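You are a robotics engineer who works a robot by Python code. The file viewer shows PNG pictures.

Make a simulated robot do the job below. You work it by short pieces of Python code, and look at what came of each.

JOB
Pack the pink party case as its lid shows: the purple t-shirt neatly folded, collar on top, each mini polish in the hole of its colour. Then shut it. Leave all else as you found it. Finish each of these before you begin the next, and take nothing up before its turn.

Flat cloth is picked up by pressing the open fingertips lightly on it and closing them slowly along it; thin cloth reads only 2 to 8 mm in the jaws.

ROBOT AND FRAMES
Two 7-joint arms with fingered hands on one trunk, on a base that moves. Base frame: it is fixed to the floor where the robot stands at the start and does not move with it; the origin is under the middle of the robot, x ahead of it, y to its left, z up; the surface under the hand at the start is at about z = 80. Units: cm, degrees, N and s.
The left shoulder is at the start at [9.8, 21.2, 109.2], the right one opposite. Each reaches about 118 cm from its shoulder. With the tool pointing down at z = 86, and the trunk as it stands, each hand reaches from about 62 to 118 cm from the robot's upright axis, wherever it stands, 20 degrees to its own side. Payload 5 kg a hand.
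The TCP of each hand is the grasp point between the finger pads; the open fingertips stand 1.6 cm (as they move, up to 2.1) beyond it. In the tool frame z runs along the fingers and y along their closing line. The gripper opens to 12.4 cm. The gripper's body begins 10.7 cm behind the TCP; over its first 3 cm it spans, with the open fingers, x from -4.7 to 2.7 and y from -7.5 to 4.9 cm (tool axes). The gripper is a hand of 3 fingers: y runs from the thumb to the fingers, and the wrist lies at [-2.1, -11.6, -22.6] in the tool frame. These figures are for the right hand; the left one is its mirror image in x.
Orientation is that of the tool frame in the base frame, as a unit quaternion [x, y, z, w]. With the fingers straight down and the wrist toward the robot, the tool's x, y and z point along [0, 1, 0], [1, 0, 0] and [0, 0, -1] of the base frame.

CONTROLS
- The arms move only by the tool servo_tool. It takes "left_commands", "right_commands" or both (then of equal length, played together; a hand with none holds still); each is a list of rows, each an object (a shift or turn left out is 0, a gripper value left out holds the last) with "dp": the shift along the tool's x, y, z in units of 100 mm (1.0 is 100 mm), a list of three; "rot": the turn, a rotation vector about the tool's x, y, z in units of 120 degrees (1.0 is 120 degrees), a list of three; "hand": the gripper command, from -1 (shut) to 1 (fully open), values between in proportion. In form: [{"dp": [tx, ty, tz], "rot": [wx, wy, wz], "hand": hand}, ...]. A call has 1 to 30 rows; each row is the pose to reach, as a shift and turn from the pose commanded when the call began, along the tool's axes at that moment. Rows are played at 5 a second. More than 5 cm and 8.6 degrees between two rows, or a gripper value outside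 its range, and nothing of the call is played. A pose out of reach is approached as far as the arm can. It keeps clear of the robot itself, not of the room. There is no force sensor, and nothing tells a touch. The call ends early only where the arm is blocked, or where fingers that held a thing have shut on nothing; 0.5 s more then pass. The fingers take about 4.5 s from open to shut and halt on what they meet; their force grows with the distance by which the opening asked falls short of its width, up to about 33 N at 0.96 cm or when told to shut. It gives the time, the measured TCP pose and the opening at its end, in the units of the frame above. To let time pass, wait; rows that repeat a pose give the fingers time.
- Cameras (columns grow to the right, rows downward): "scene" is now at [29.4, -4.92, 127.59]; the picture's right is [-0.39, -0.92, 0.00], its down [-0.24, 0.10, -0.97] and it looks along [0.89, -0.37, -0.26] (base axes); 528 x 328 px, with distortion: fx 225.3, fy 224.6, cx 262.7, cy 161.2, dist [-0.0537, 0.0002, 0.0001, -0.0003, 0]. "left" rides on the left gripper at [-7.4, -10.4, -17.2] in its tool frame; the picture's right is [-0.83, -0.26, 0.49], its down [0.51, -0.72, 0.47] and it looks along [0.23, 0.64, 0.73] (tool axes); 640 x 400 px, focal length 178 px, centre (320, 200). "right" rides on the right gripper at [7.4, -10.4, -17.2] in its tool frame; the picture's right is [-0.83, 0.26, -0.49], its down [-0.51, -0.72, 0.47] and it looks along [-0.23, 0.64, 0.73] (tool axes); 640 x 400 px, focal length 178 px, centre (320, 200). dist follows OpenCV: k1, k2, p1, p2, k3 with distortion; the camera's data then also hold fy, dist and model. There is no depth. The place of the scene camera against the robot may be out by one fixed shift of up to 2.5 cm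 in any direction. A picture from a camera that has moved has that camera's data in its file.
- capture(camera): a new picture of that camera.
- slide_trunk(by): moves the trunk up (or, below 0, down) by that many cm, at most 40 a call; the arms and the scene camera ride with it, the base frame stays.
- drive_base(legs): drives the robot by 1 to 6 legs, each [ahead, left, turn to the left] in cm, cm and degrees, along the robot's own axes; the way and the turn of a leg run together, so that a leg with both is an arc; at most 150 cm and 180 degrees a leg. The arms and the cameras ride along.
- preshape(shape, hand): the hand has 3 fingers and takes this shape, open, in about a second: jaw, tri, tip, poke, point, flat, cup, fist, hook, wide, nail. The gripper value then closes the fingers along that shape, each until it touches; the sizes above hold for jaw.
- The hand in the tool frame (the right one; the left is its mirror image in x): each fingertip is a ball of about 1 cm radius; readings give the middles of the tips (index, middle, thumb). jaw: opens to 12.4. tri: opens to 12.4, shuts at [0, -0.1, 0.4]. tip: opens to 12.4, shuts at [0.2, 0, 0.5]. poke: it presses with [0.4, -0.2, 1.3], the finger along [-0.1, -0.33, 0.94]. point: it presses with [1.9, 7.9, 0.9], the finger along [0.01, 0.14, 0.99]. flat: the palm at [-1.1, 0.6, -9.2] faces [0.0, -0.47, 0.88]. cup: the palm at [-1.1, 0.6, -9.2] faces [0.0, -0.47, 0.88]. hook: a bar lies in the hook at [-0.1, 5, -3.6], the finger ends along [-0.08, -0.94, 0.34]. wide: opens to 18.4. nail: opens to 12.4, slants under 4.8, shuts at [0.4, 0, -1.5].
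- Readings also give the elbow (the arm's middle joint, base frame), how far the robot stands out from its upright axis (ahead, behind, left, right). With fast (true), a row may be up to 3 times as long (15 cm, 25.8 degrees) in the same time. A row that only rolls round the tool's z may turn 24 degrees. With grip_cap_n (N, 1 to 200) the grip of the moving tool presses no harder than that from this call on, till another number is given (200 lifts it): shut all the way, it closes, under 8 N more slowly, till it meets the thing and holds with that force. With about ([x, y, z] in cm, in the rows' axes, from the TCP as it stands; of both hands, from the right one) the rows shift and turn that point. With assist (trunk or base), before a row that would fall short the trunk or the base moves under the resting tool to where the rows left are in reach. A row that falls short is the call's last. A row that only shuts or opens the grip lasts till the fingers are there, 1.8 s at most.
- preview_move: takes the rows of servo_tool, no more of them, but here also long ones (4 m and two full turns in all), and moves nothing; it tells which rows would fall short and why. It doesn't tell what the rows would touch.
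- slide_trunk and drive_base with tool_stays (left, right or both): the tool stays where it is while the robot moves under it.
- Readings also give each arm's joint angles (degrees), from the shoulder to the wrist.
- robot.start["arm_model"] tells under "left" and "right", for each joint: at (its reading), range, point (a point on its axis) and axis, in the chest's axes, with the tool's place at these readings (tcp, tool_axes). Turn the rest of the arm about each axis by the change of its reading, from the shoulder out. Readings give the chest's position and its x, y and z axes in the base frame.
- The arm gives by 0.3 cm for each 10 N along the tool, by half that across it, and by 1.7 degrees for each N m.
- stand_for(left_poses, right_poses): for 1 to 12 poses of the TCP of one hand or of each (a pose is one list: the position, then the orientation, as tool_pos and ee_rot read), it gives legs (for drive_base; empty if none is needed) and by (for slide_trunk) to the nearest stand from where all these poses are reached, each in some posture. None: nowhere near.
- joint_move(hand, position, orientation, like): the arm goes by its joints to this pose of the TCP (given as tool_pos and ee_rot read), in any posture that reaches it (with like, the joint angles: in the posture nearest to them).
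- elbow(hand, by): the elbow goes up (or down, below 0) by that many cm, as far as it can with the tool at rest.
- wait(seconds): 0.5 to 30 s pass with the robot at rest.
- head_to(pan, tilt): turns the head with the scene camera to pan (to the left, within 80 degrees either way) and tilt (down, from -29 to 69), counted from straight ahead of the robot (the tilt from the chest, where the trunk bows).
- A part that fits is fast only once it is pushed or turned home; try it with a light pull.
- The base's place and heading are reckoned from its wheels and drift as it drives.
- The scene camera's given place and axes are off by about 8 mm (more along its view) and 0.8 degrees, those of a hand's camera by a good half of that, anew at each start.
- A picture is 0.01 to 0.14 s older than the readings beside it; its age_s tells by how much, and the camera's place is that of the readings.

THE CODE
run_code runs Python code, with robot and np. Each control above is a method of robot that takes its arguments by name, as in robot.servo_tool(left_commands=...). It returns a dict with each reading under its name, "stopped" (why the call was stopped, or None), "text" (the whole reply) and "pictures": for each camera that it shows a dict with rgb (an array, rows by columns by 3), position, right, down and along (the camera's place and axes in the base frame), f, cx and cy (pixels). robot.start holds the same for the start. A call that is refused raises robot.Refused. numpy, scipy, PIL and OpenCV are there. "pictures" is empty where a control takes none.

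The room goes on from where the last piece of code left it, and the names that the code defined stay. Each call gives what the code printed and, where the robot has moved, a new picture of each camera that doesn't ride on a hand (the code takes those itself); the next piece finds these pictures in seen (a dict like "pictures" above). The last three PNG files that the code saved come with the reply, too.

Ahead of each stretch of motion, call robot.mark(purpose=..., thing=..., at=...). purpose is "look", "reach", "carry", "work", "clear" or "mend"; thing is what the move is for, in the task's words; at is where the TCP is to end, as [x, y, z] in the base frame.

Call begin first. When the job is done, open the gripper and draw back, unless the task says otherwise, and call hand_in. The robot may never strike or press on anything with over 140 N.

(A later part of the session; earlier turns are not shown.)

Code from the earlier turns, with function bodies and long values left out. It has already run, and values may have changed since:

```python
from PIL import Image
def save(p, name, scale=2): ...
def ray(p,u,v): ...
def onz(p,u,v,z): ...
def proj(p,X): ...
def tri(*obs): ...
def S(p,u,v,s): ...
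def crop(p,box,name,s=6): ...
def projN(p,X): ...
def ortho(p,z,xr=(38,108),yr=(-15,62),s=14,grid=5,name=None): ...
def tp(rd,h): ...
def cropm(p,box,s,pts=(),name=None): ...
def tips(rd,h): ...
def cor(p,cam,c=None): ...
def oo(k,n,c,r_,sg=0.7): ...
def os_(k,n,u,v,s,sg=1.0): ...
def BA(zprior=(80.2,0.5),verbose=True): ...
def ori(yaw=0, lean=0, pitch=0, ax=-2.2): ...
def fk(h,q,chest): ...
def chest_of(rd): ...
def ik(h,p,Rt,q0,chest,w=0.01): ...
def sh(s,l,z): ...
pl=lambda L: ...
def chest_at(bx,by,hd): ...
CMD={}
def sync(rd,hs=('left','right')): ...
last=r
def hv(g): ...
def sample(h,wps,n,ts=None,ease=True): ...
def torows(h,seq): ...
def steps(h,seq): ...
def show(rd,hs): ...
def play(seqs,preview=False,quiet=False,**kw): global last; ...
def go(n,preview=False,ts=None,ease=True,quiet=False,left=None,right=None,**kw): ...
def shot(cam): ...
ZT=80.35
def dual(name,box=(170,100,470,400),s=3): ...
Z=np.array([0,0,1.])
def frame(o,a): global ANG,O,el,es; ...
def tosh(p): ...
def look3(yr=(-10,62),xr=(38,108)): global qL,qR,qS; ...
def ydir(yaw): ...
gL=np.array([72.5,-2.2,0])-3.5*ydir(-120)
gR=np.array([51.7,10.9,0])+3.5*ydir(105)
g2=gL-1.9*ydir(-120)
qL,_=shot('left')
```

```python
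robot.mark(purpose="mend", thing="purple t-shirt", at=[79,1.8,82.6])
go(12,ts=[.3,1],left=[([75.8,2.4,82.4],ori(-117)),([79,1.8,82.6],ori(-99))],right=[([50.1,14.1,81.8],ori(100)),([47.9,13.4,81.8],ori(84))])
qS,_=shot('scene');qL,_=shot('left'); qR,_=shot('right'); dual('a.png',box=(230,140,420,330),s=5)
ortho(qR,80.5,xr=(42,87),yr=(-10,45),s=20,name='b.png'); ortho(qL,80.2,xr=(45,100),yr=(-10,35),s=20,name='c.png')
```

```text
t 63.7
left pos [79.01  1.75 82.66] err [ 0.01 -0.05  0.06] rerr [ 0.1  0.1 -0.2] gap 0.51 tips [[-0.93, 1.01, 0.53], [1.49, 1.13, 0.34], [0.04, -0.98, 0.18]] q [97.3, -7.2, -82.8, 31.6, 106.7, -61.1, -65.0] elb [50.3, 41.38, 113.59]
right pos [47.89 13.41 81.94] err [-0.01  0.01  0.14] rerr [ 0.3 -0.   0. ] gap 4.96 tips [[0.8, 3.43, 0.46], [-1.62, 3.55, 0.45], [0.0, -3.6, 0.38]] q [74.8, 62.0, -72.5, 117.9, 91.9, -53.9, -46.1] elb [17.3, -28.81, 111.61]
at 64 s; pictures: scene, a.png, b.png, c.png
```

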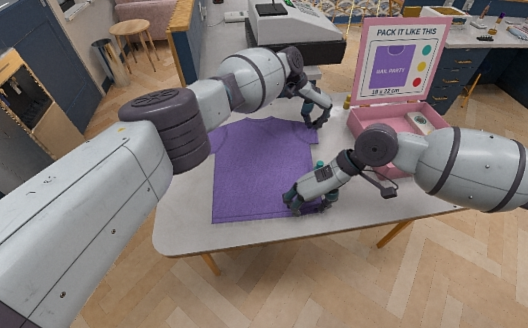

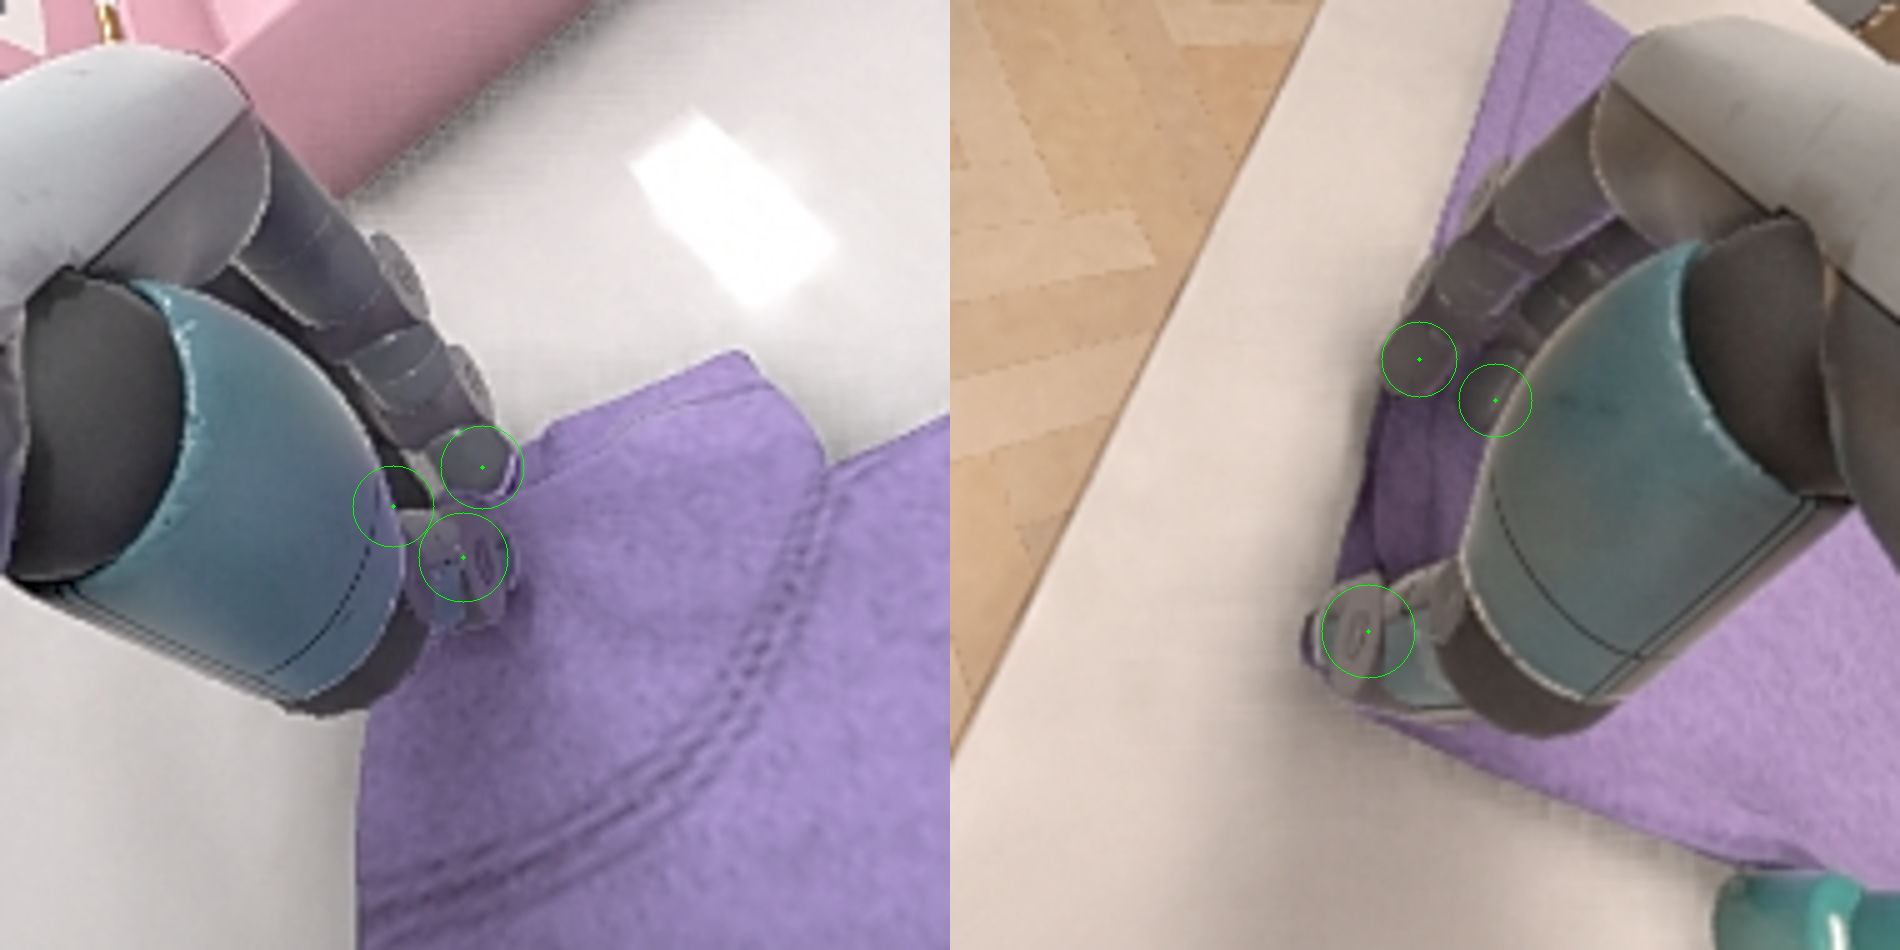

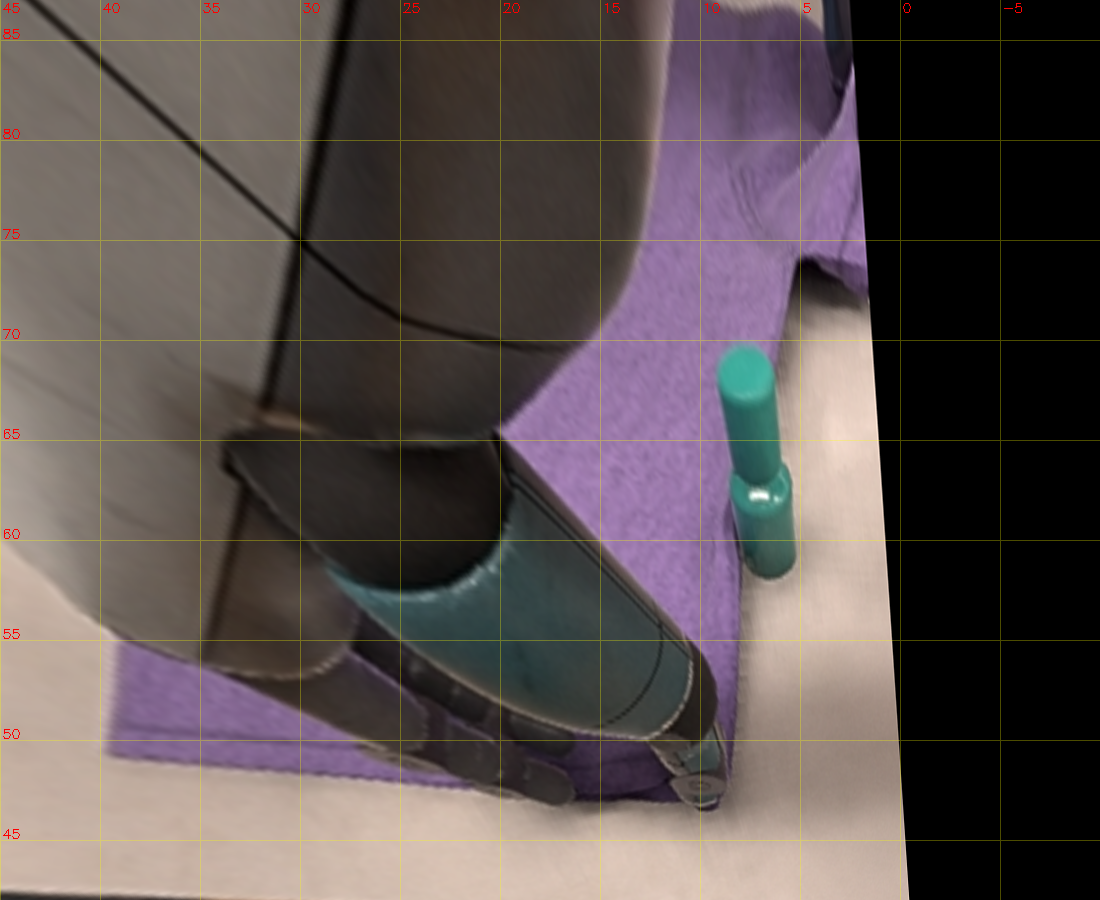

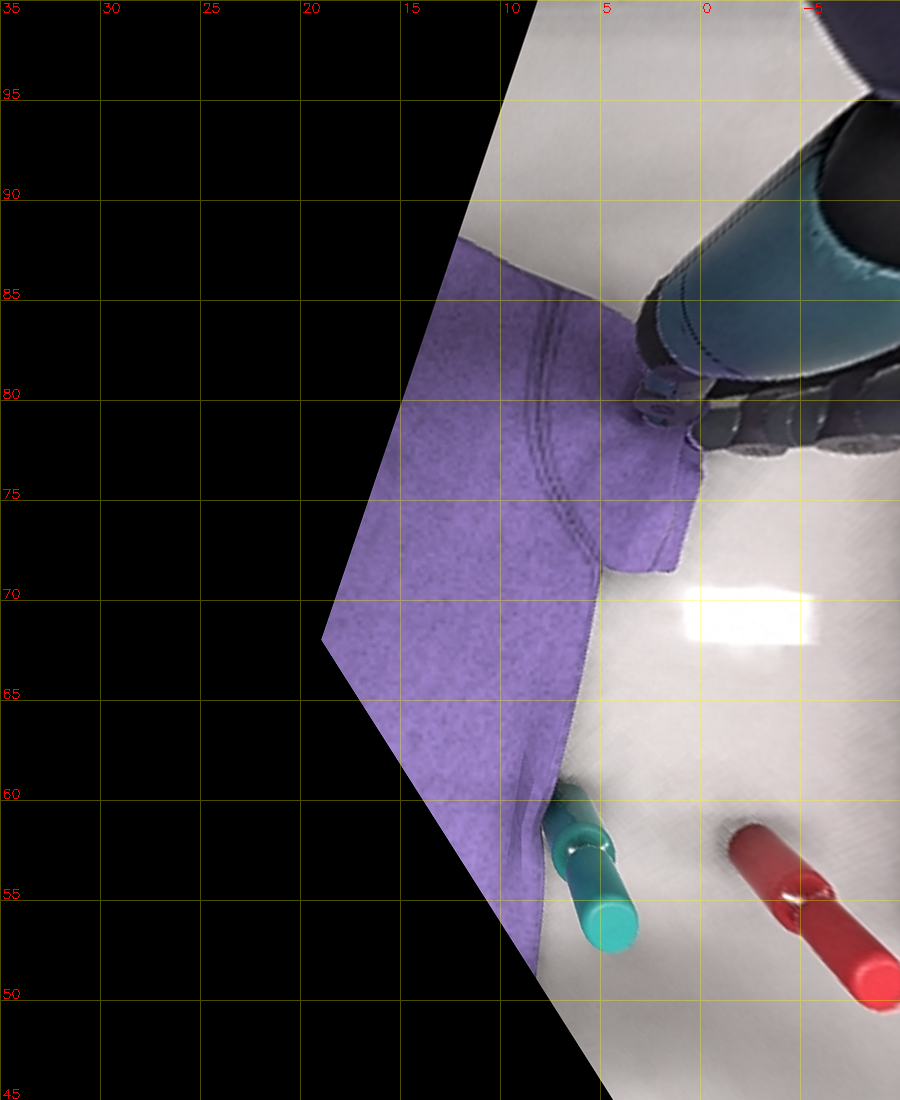

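```python
gR=np.array([49.9,10.7,0])
robot.mark(purpose="reach", thing="purple t-shirt", at=[49.9,10.7,81.7])
go(8,ts=[.3,.7,1],right=[([48.1,13.1,83.2],ori(84),4.8),(gR+83.2*Z,ori(83),4.5),(gR+81.6*Z,ori(83),4.5)])
qR,_=shot('right'); a=cropm(qR,(230,150,390,330),5,tips(last,'right'))
g2=gR+1.6*ydir(83)
robot.mark(purpose="work", thing="purple t-shirt", at=list(map(float,g2+81.6*Z)))
go(10,ease=False,ts=[.7,.85,1],right=[(g2+81.55*Z,None,1.2),(g2+81.55*Z,None,0),(g2+81.55*Z,None,0)],grip_cap_n=8)
qR,_=shot('right'); b=cropm(qR,(230,150,390,330),5,tips(last,'right')); Image.fromarray(np.hstack([a,b])).save('a.png')
qS,_=shot('scene'); ortho(qS,ZT,yr=(-10,62),name='b.png')
```

```text
t 65.8
right pos [49.88 10.72 81.91] err [-0.02  0.02  0.31] rerr [ 0.2 -0.   0. ] gap 4.52 tips [[0.92, 3.26, 0.42], [-1.53, 3.21, 0.47], [0.04, -3.32, 0.42]] q [74.6, 62.6, -70.9, 114.5, 94.7, -54.9, -49.7] elb [16.99, -29.0, 111.79]
t 68.5
right pos [50.14 12.25 81.74] err [ 0.05 -0.04  0.19] rerr [ 0.2 -0.   0. ] gap 2.04 tips [[0.83, 1.49, 0.3], [-1.57, 1.79, 0.31], [0.06, -1.22, 0.07]] q [75.5, 61.2, -72.2, 114.7, 93.4, -54.3, -47.7] elb [17.99, -28.49, 111.5]
at 69 s; pictures: scene, a.png, b.png
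```

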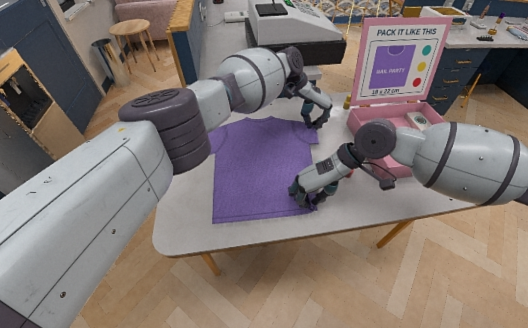

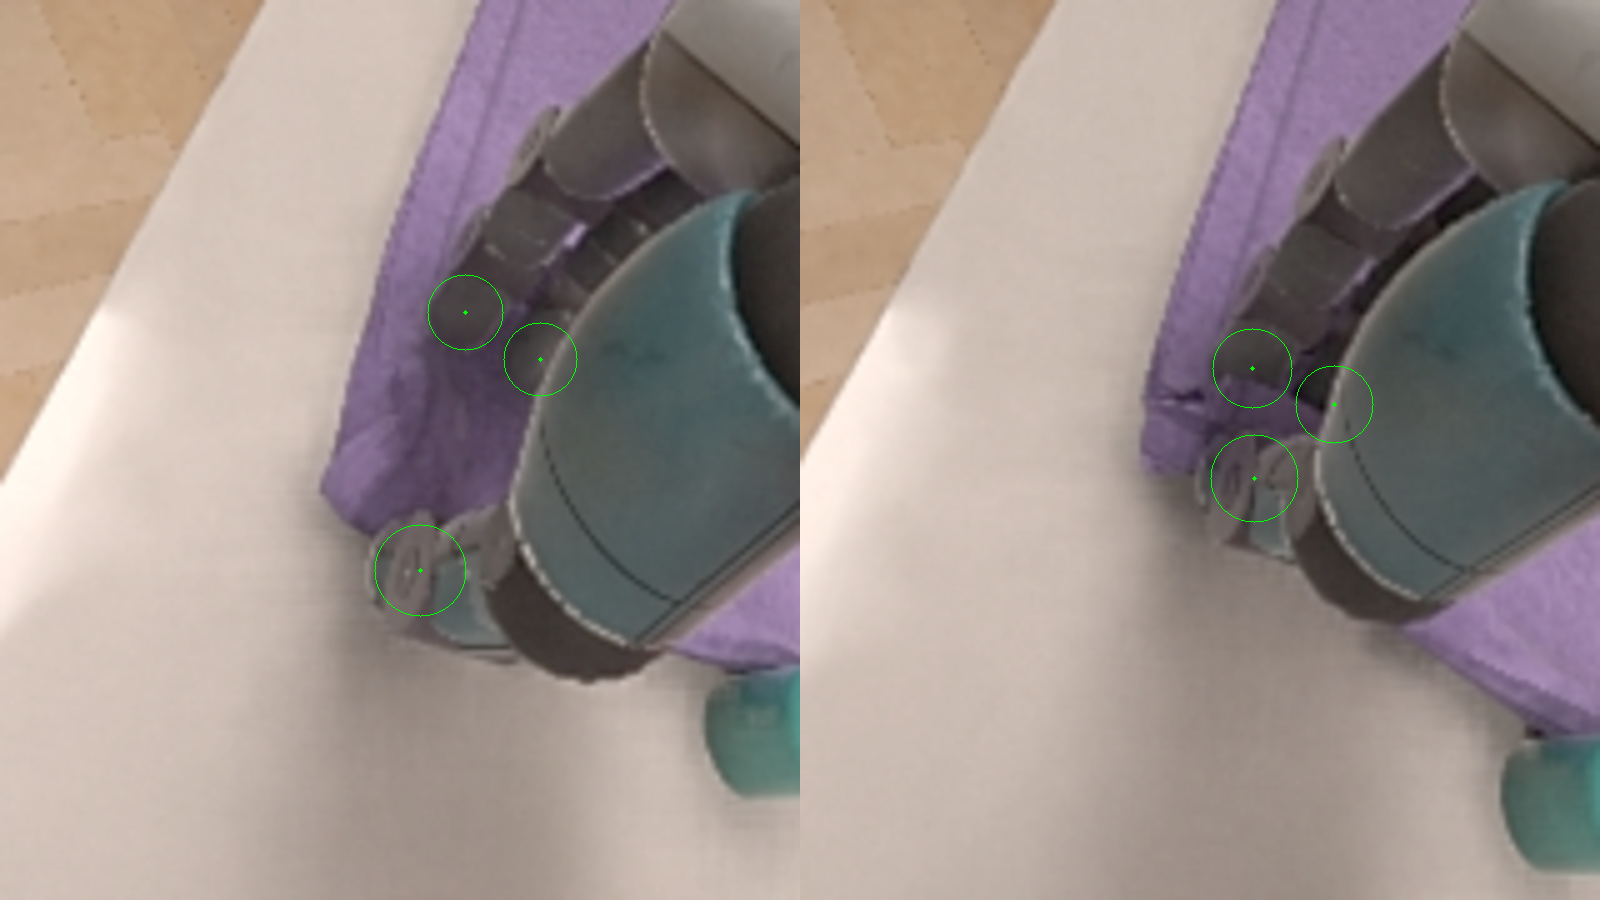

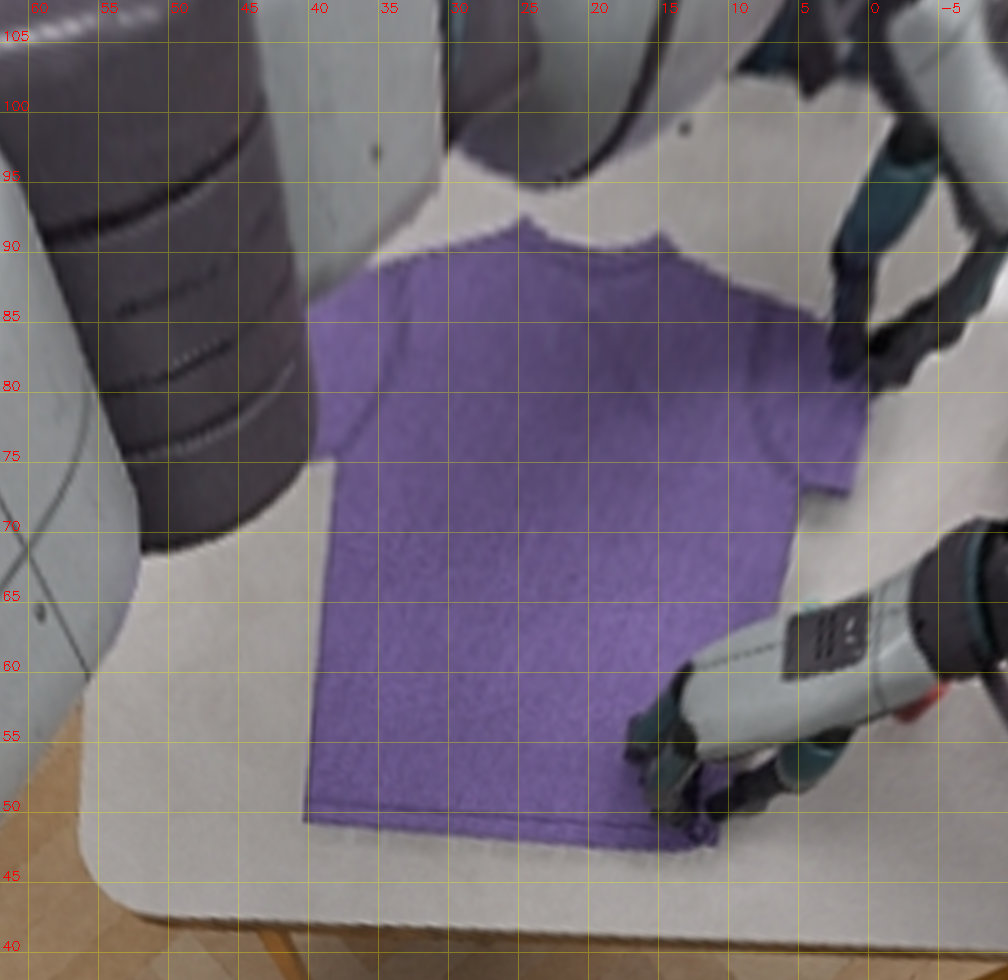

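```python
frame((47.8,23.9),-5.5)
print(tosh(CMD['left'][0]),tosh(CMD['right'][0]))
o_=lambda y,l=0,p=0: ori(y,l,p,ax=ANG)
WL=[(sh(32.7,-16.5,86.5),o_(-98,3)),(sh(32.6,-9.5,89.8),o_(-97,12)),(sh(32.6,-3,88.3),o_(-95,22)),(sh(32.7,1.2,85),o_(-94,30))]
WR=[(sh(3.5,-10.9,83.2),o_(84,6)),(sh(3.5,-9,84.3),o_(84,20)),(sh(3.5,-7,84.2),o_(84,35)),(sh(3.5,-5.5,83.6),o_(84,45))]
out=go(24,True,ts=[.22,.5,.78,1],left=WL,right=WR)
if 'every row' in out['text']:
    robot.mark(purpose="work", thing="purple t-shirt", at=list(map(float,WL[-1][0])))
    go(24,ts=[.22,.5,.78,1],left=WL,right=WR)
    look3()
```

```text
[ 33.2 -19. ] [  3.4 -11.3]
{'left': array([1.6, 1.9]), 'right': array([0.5, 2.8])}
every row is in reach
left fingertips at the last pose, as now bent (base frame): [[79.5, 20.9, 85.1], [81.9, 20.7, 85.1], [80.5, 22.7, 84.3]]
right fingertips at the last pose, as now bent (base frame): [[50.0, 19.0, 82.3], [52.4, 18.9, 82.1], [50.6, 17.1, 84.4]]
t 73.9
left pos [80.5  21.92 84.97] err [ 0.04 -0.04 -0.03] rerr [ 0.2  0.  -0. ] gap 0.54 tips [[-0.93, 1.12, 0.48], [1.5, 0.92, 0.46], [0.0, -0.9, 0.2]] q [82.5, 22.5, -62.9, 58.5, 123.9, -58.8, -80.1] elb [47.5, 66.68, 104.22]
right pos [50.69 18.02 83.59] err [-0.07 -0.07 -0.01] rerr [ 0.3  0.1 -0.2] gap 0.31 tips [[0.89, 1.04, 0.47], [-1.64, 0.93, 0.44], [-0.02, -0.89, 0.3]] q [91.1, 35.8, -87.1, 113.7, 66.4, -95.2, -12.6] elb [36.31, -15.3, 110.88]
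at 74 s; pictures: scene, a.png, b.png, c.png
```

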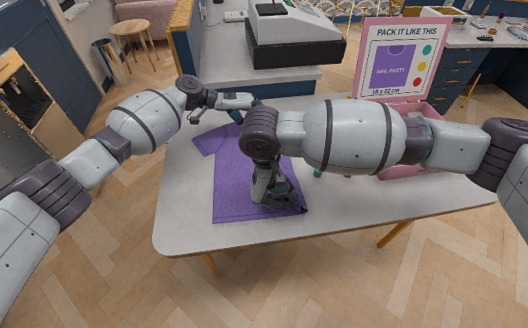

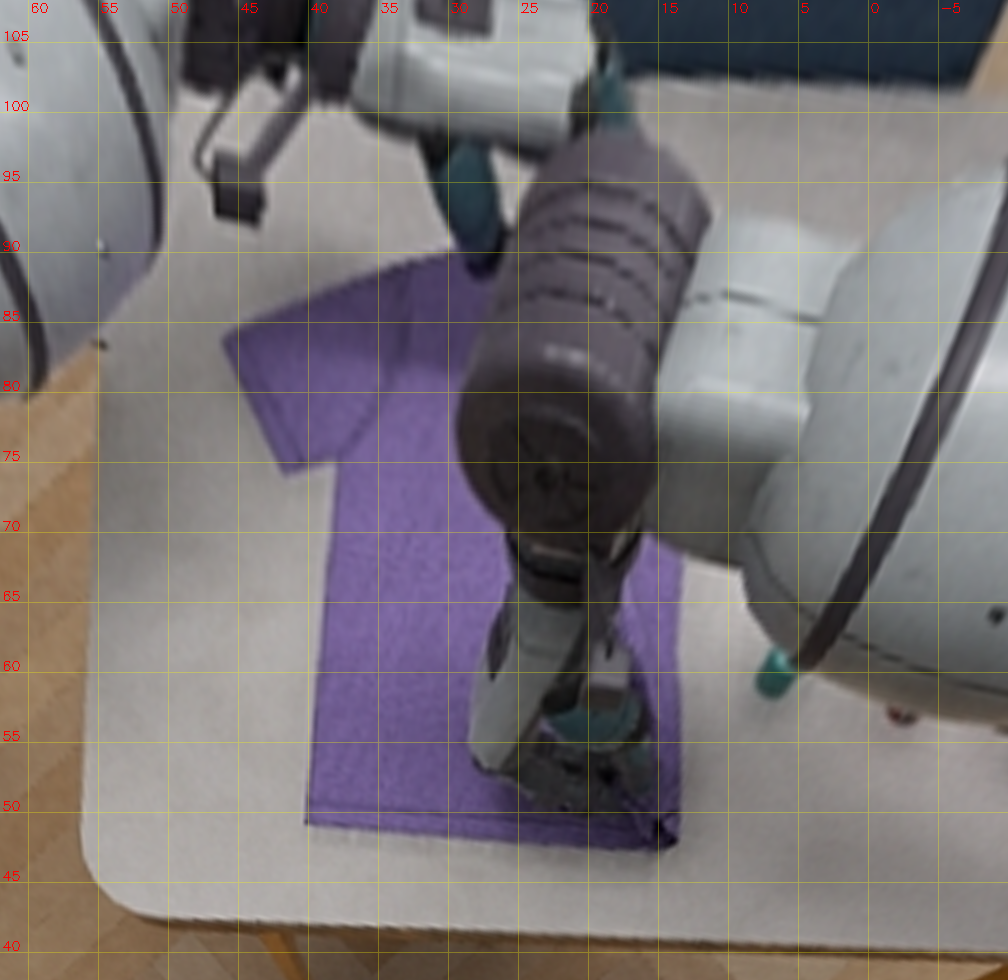

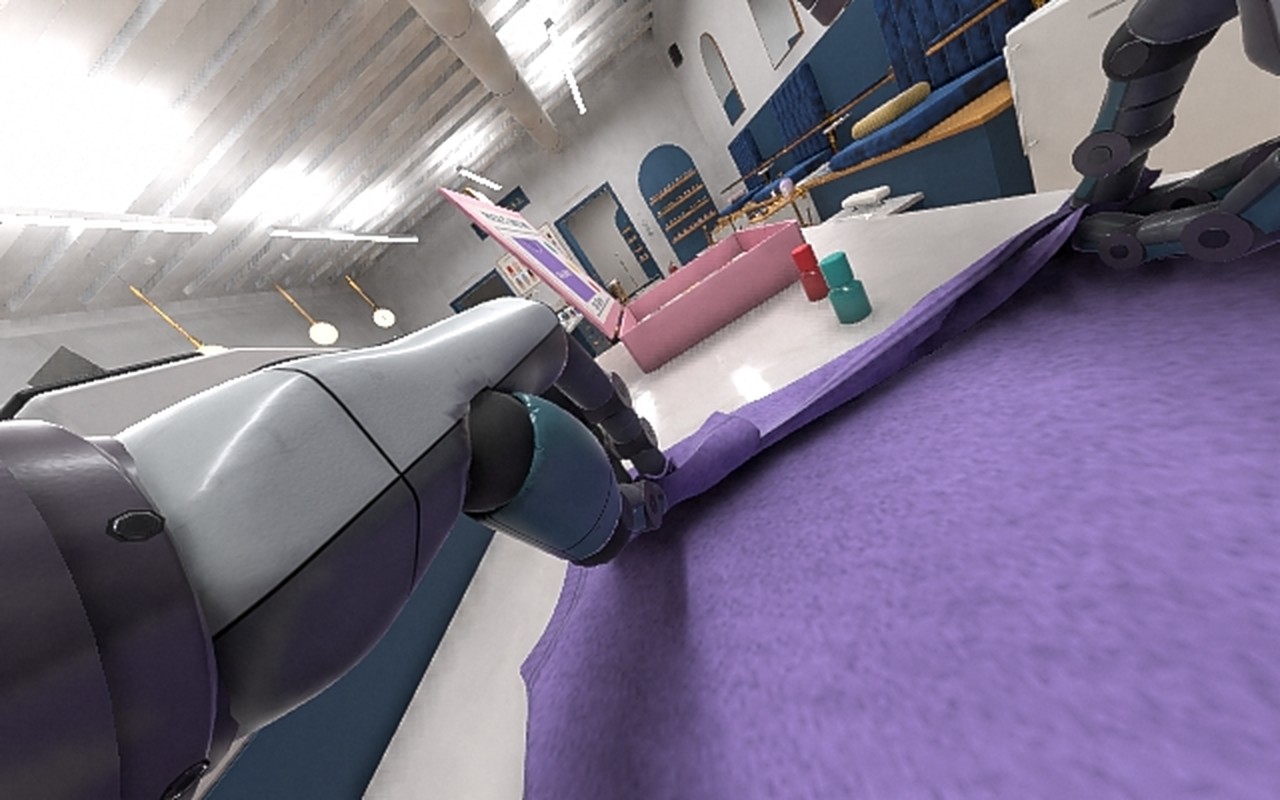

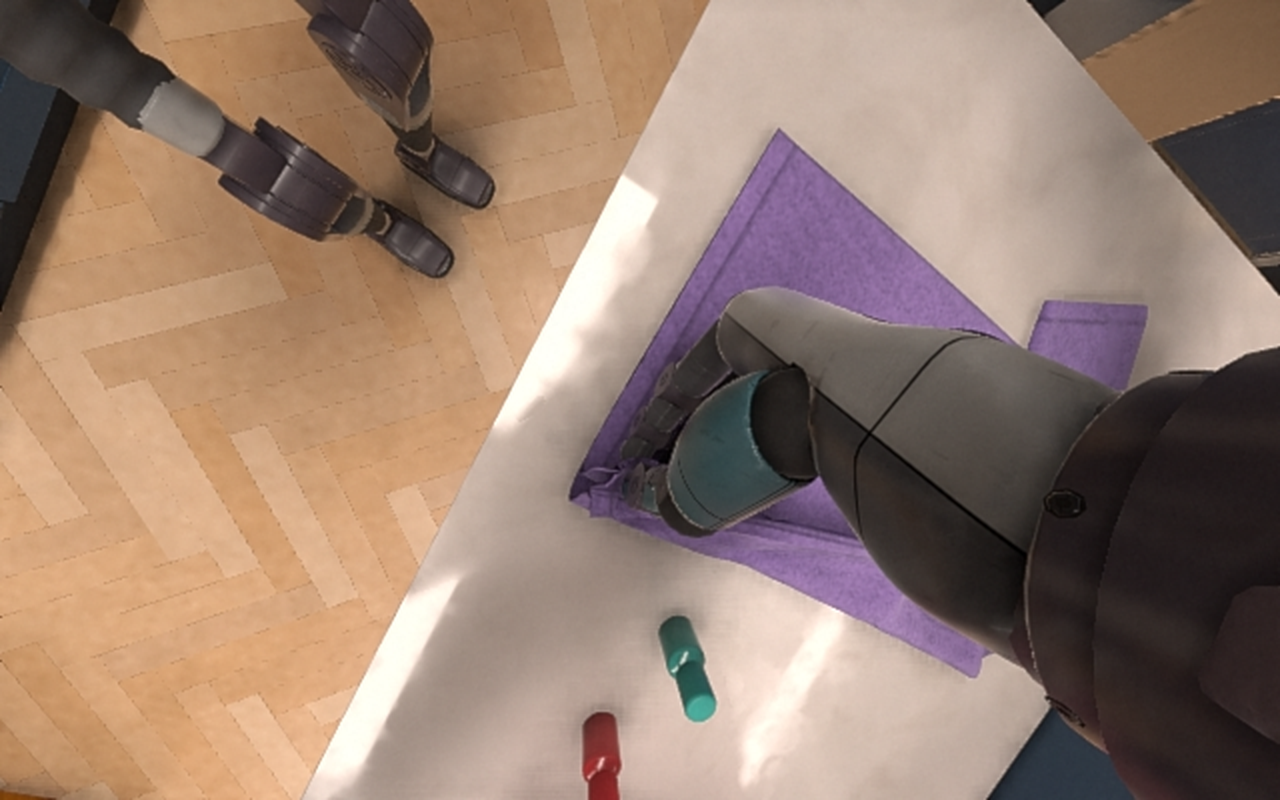

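```python
ortho(qR,80.8,xr=(42,97),yr=(0,45),s=20,name='a.png')
cropm(qR,(270,200,450,320),7,(),'b.png')
cropm(qL,(300,40,640,290),4,(),'c.png')
```

```text
at 74 s; pictures: a.png, b.png, c.png
```

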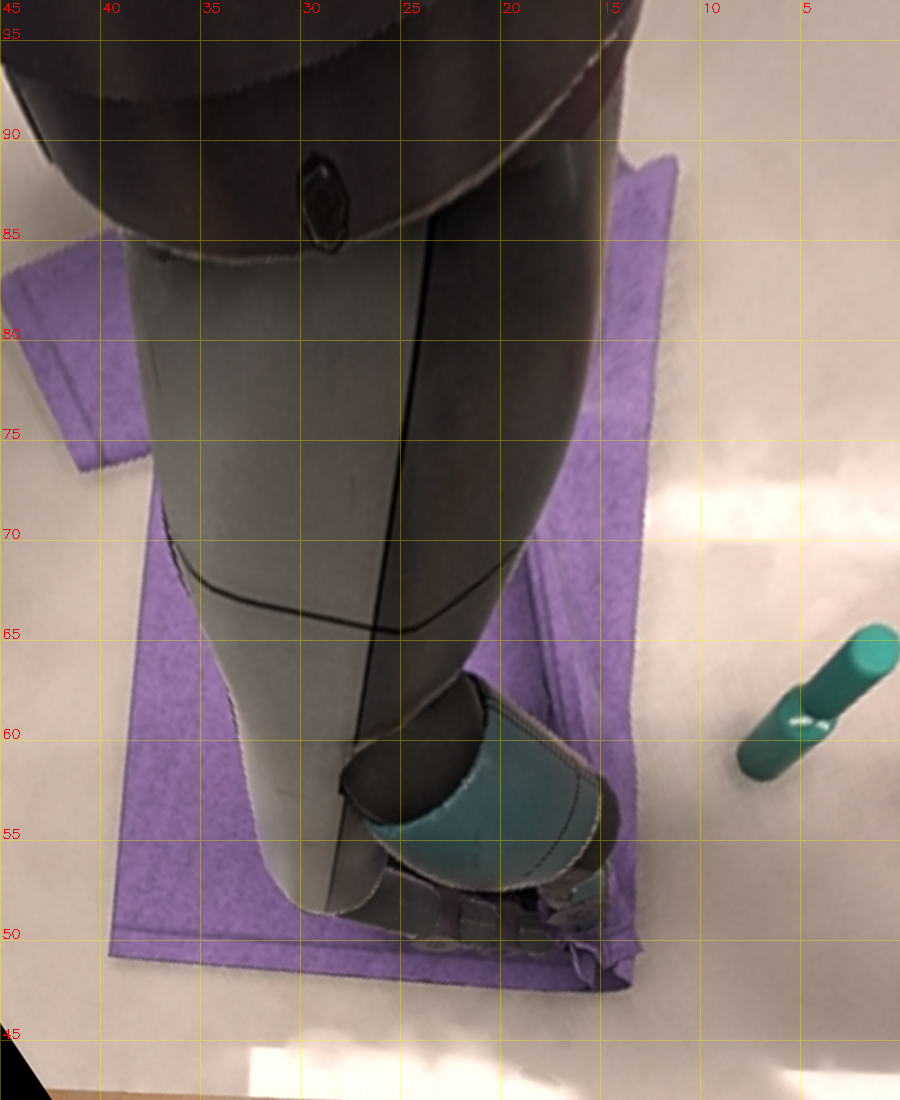

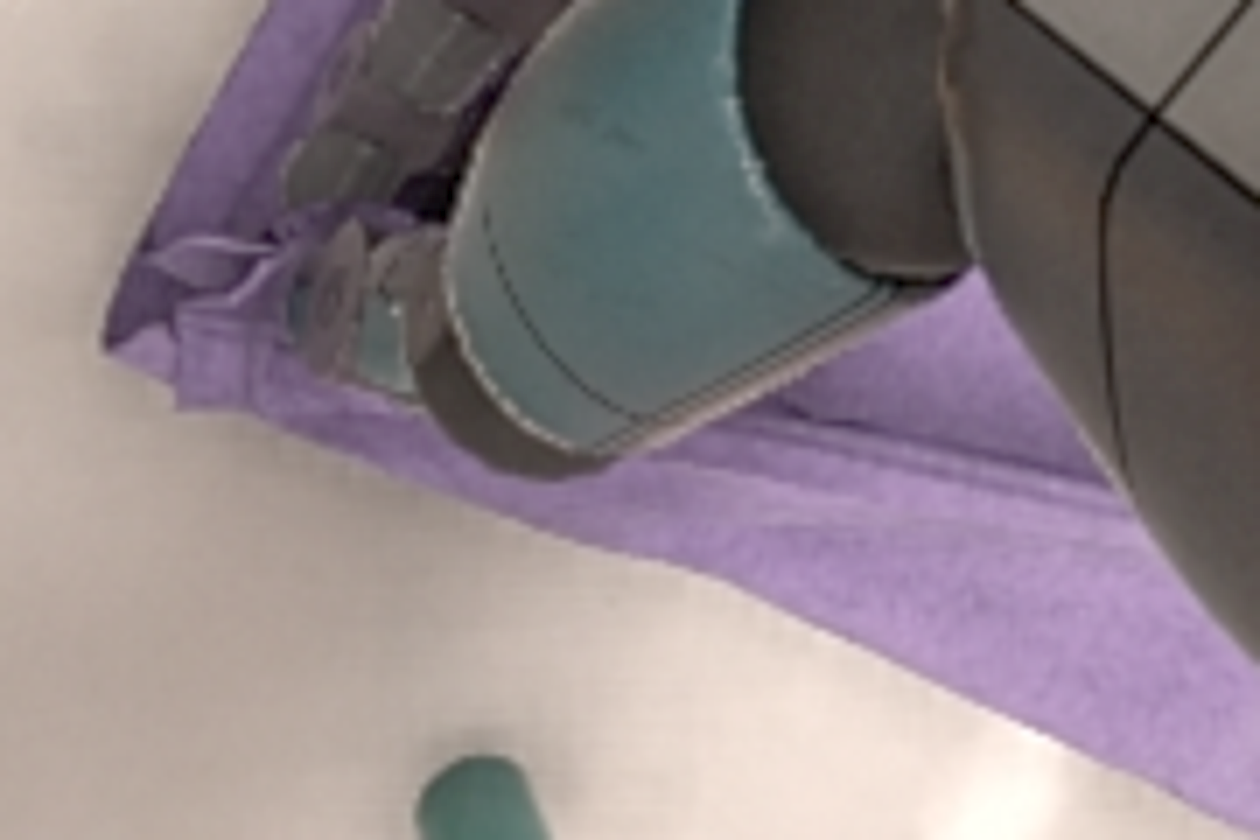

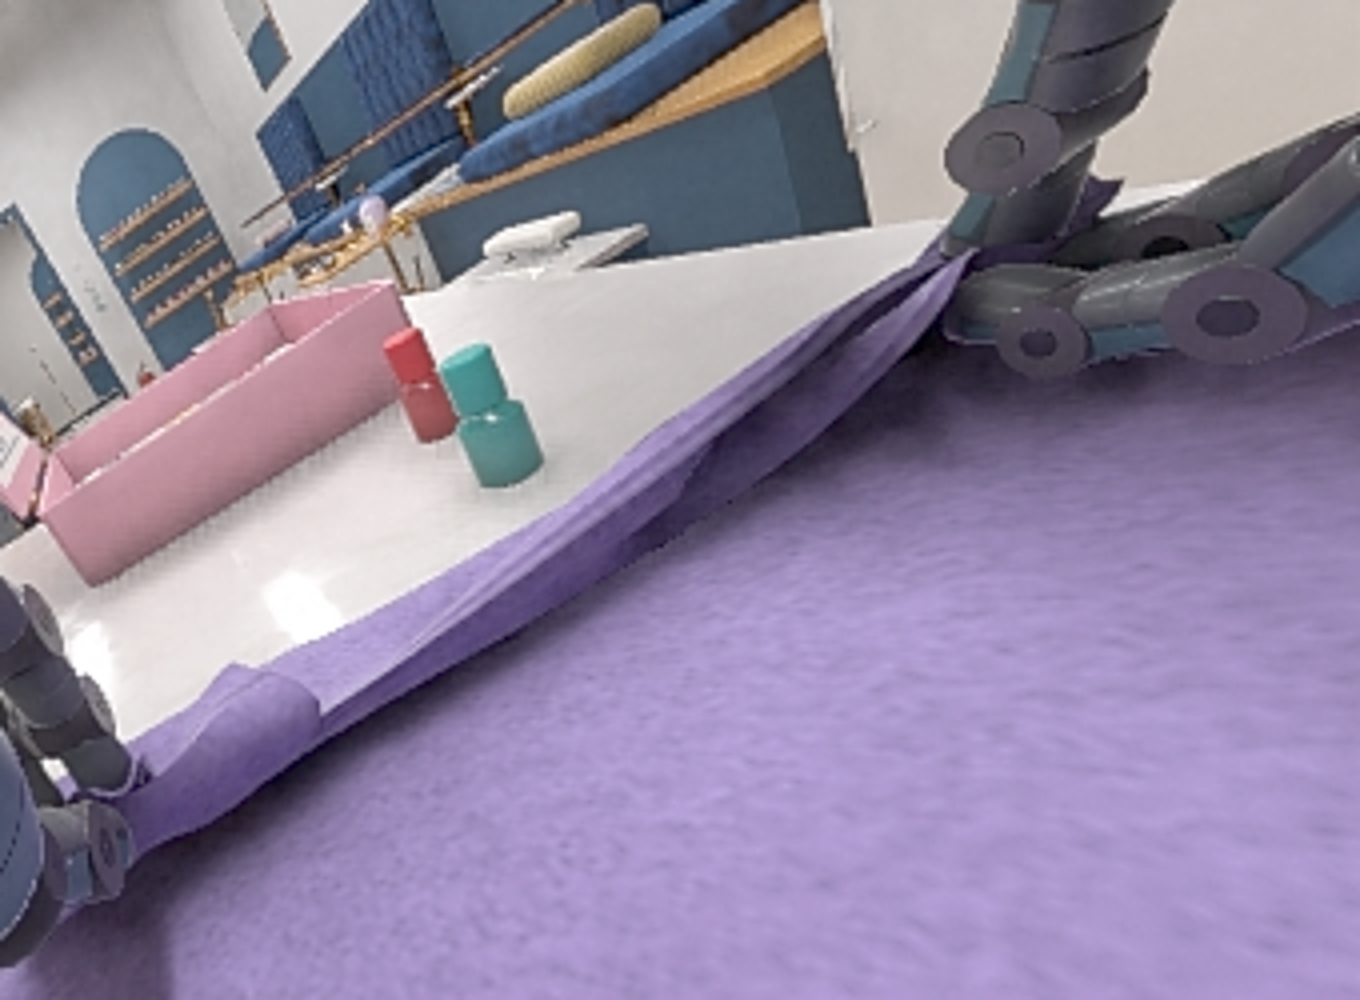

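```python
robot.mark(purpose="work", thing="purple t-shirt", at=list(map(float,sh(32.7,1.5,83.4))))
go(7,left=[(sh(32.7,1.6,83.4),o_(-94,30))],right=[(sh(3.3,-2.6,83.4),o_(84,43))])
qR,_=shot('right'); ortho(qR,80.8,xr=(42,97),yr=(0,45),s=20,name='a.png'); cropm(qR,(270,200,450,320),7,(),'b.png')
```

```text
t 75.9
left pos [80.51 22.31 83.35] err [ 0.01 -0.05 -0.05] rerr [ 0.   0.1 -0.1] gap 0.54 tips [[-0.93, 1.12, 0.48], [1.5, 0.92, 0.46], [0.0, -0.9, 0.2]] q [81.8, 22.1, -63.4, 56.8, 124.9, -58.9, -82.3] elb [47.22, 66.49, 103.92]
right pos [50.85 20.96 83.44] err [ 0.01 -0.04  0.04] rerr [-0.1  0.1 -0.2] gap 0.31 tips [[0.89, 1.04, 0.47], [-1.64, 0.93, 0.44], [-0.02, -0.89, 0.3]] q [90.4, 33.2, -86.5, 112.9, 66.2, -94.7, -11.2] elb [37.29, -13.49, 110.12]
at 76 s; pictures: scene, a.png, b.png
```

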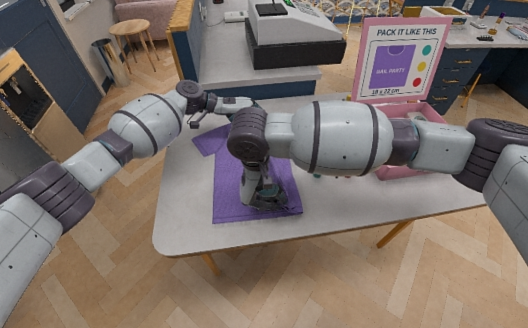

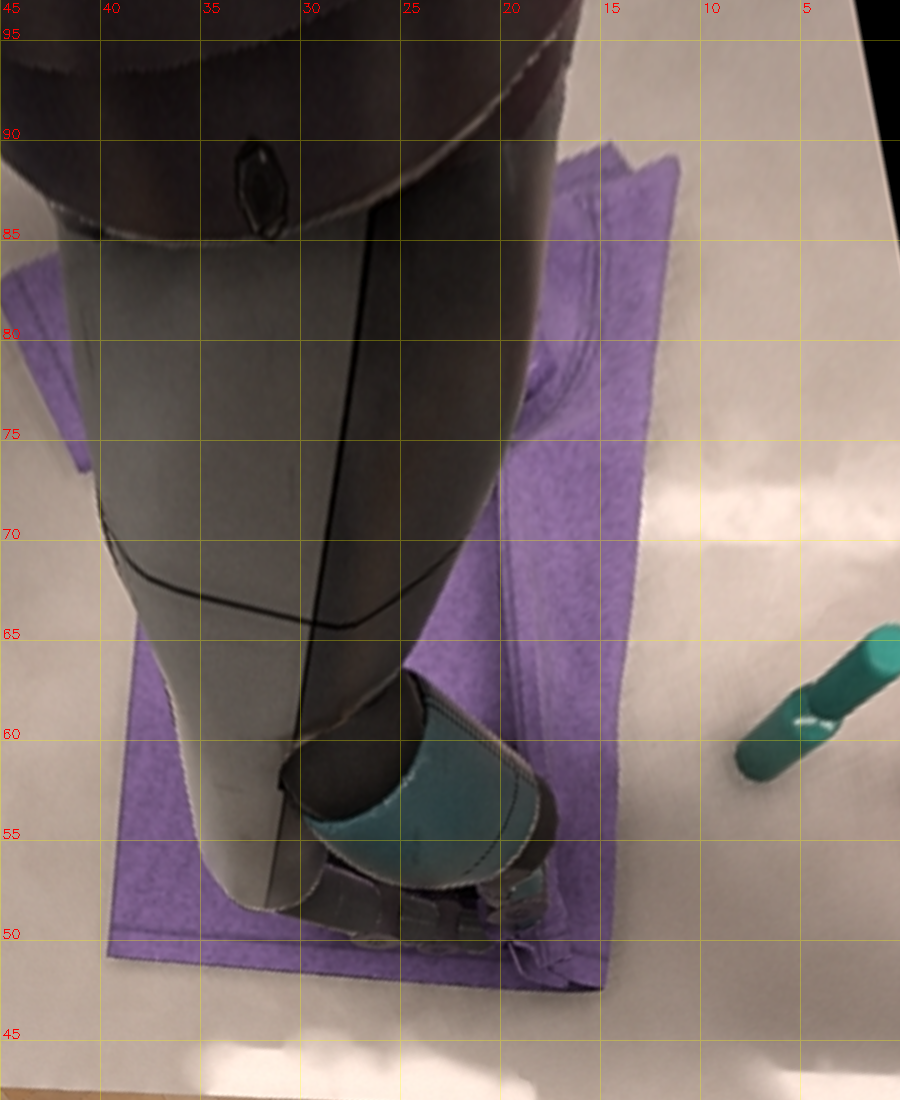

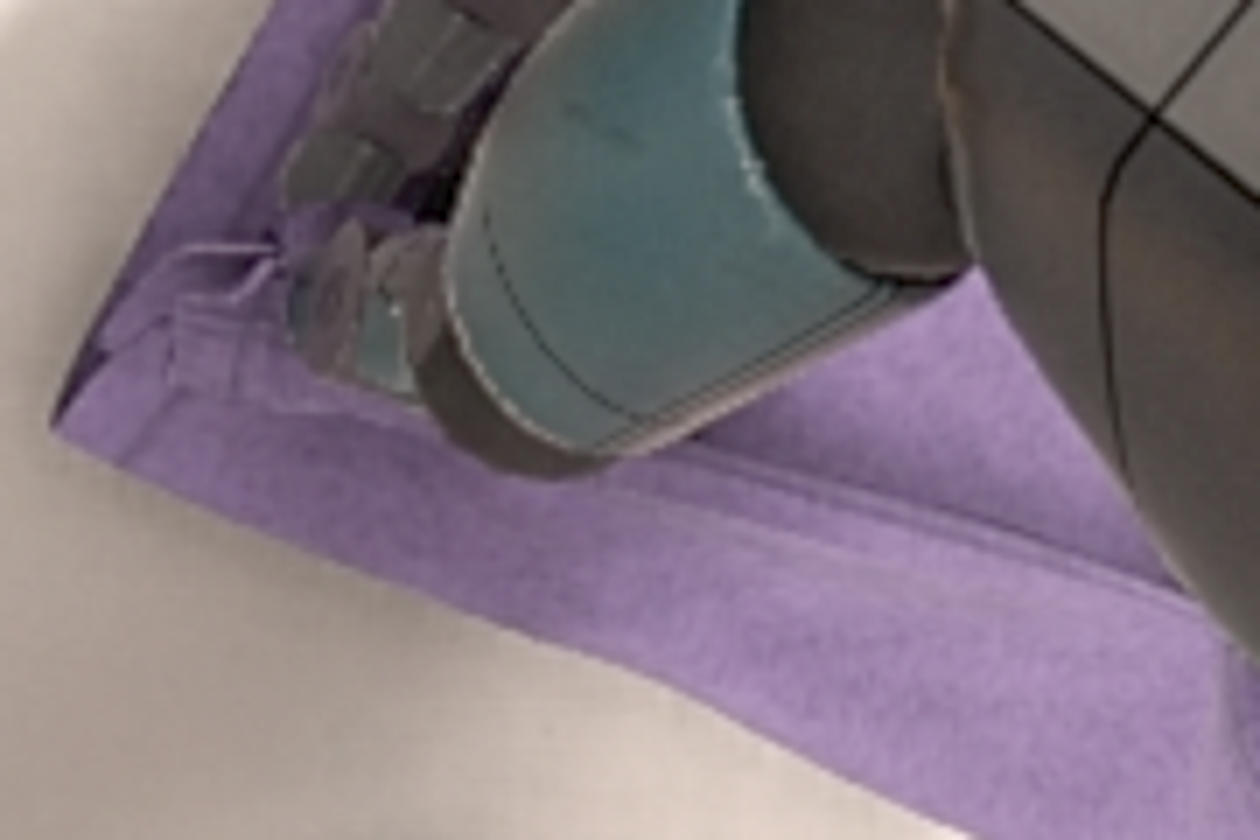

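```python
robot.mark(purpose="clear", thing="purple t-shirt", at=list(map(float,sh(36,-3,94))))
go(20,ts=[.25,.5,1],ease=False,left=[(sh(32.7,2.0,84.0),o_(-94,30),2.8),(sh(32.7,4.5,87),o_(-94,27),4.5),(sh(37,-4,94),o_(-95,5),5.5)],
   right=[(sh(3.3,-2.2,84.2),o_(84,43),2.8),(sh(3.3,0.5,87),o_(84,36),4.5),(sh(3.5,-6,94),o_(84,0),5.5)])
look3()
```

```text
t 80.6
left pos [84.18 16.34 93.94] err [-0.07 -0.03 -0.06] rerr [ 0.2  0.1 -0.1] gap 5.44 tips [[-0.81, 3.64, 0.49], [1.6, 3.66, 0.52], [0.18, -3.82, 0.2]] q [101.3, 12.7, -77.4, 51.6, 109.0, -64.8, -59.2] elb [53.39, 57.81, 116.88]
right pos [50.7  17.47 93.98] err [-0.01 -0.12 -0.02] rerr [-0.   0.   0.2] gap 5.37 tips [[0.92, 3.7, 0.53], [-1.6, 3.71, 0.52], [0.07, -3.84, 0.31]] q [81.8, 57.1, -64.7, 121.1, 94.1, -64.9, -35.0] elb [22.2, -27.1, 112.8]
at 81 s; pictures: scene, a.png, b.png, c.png
```

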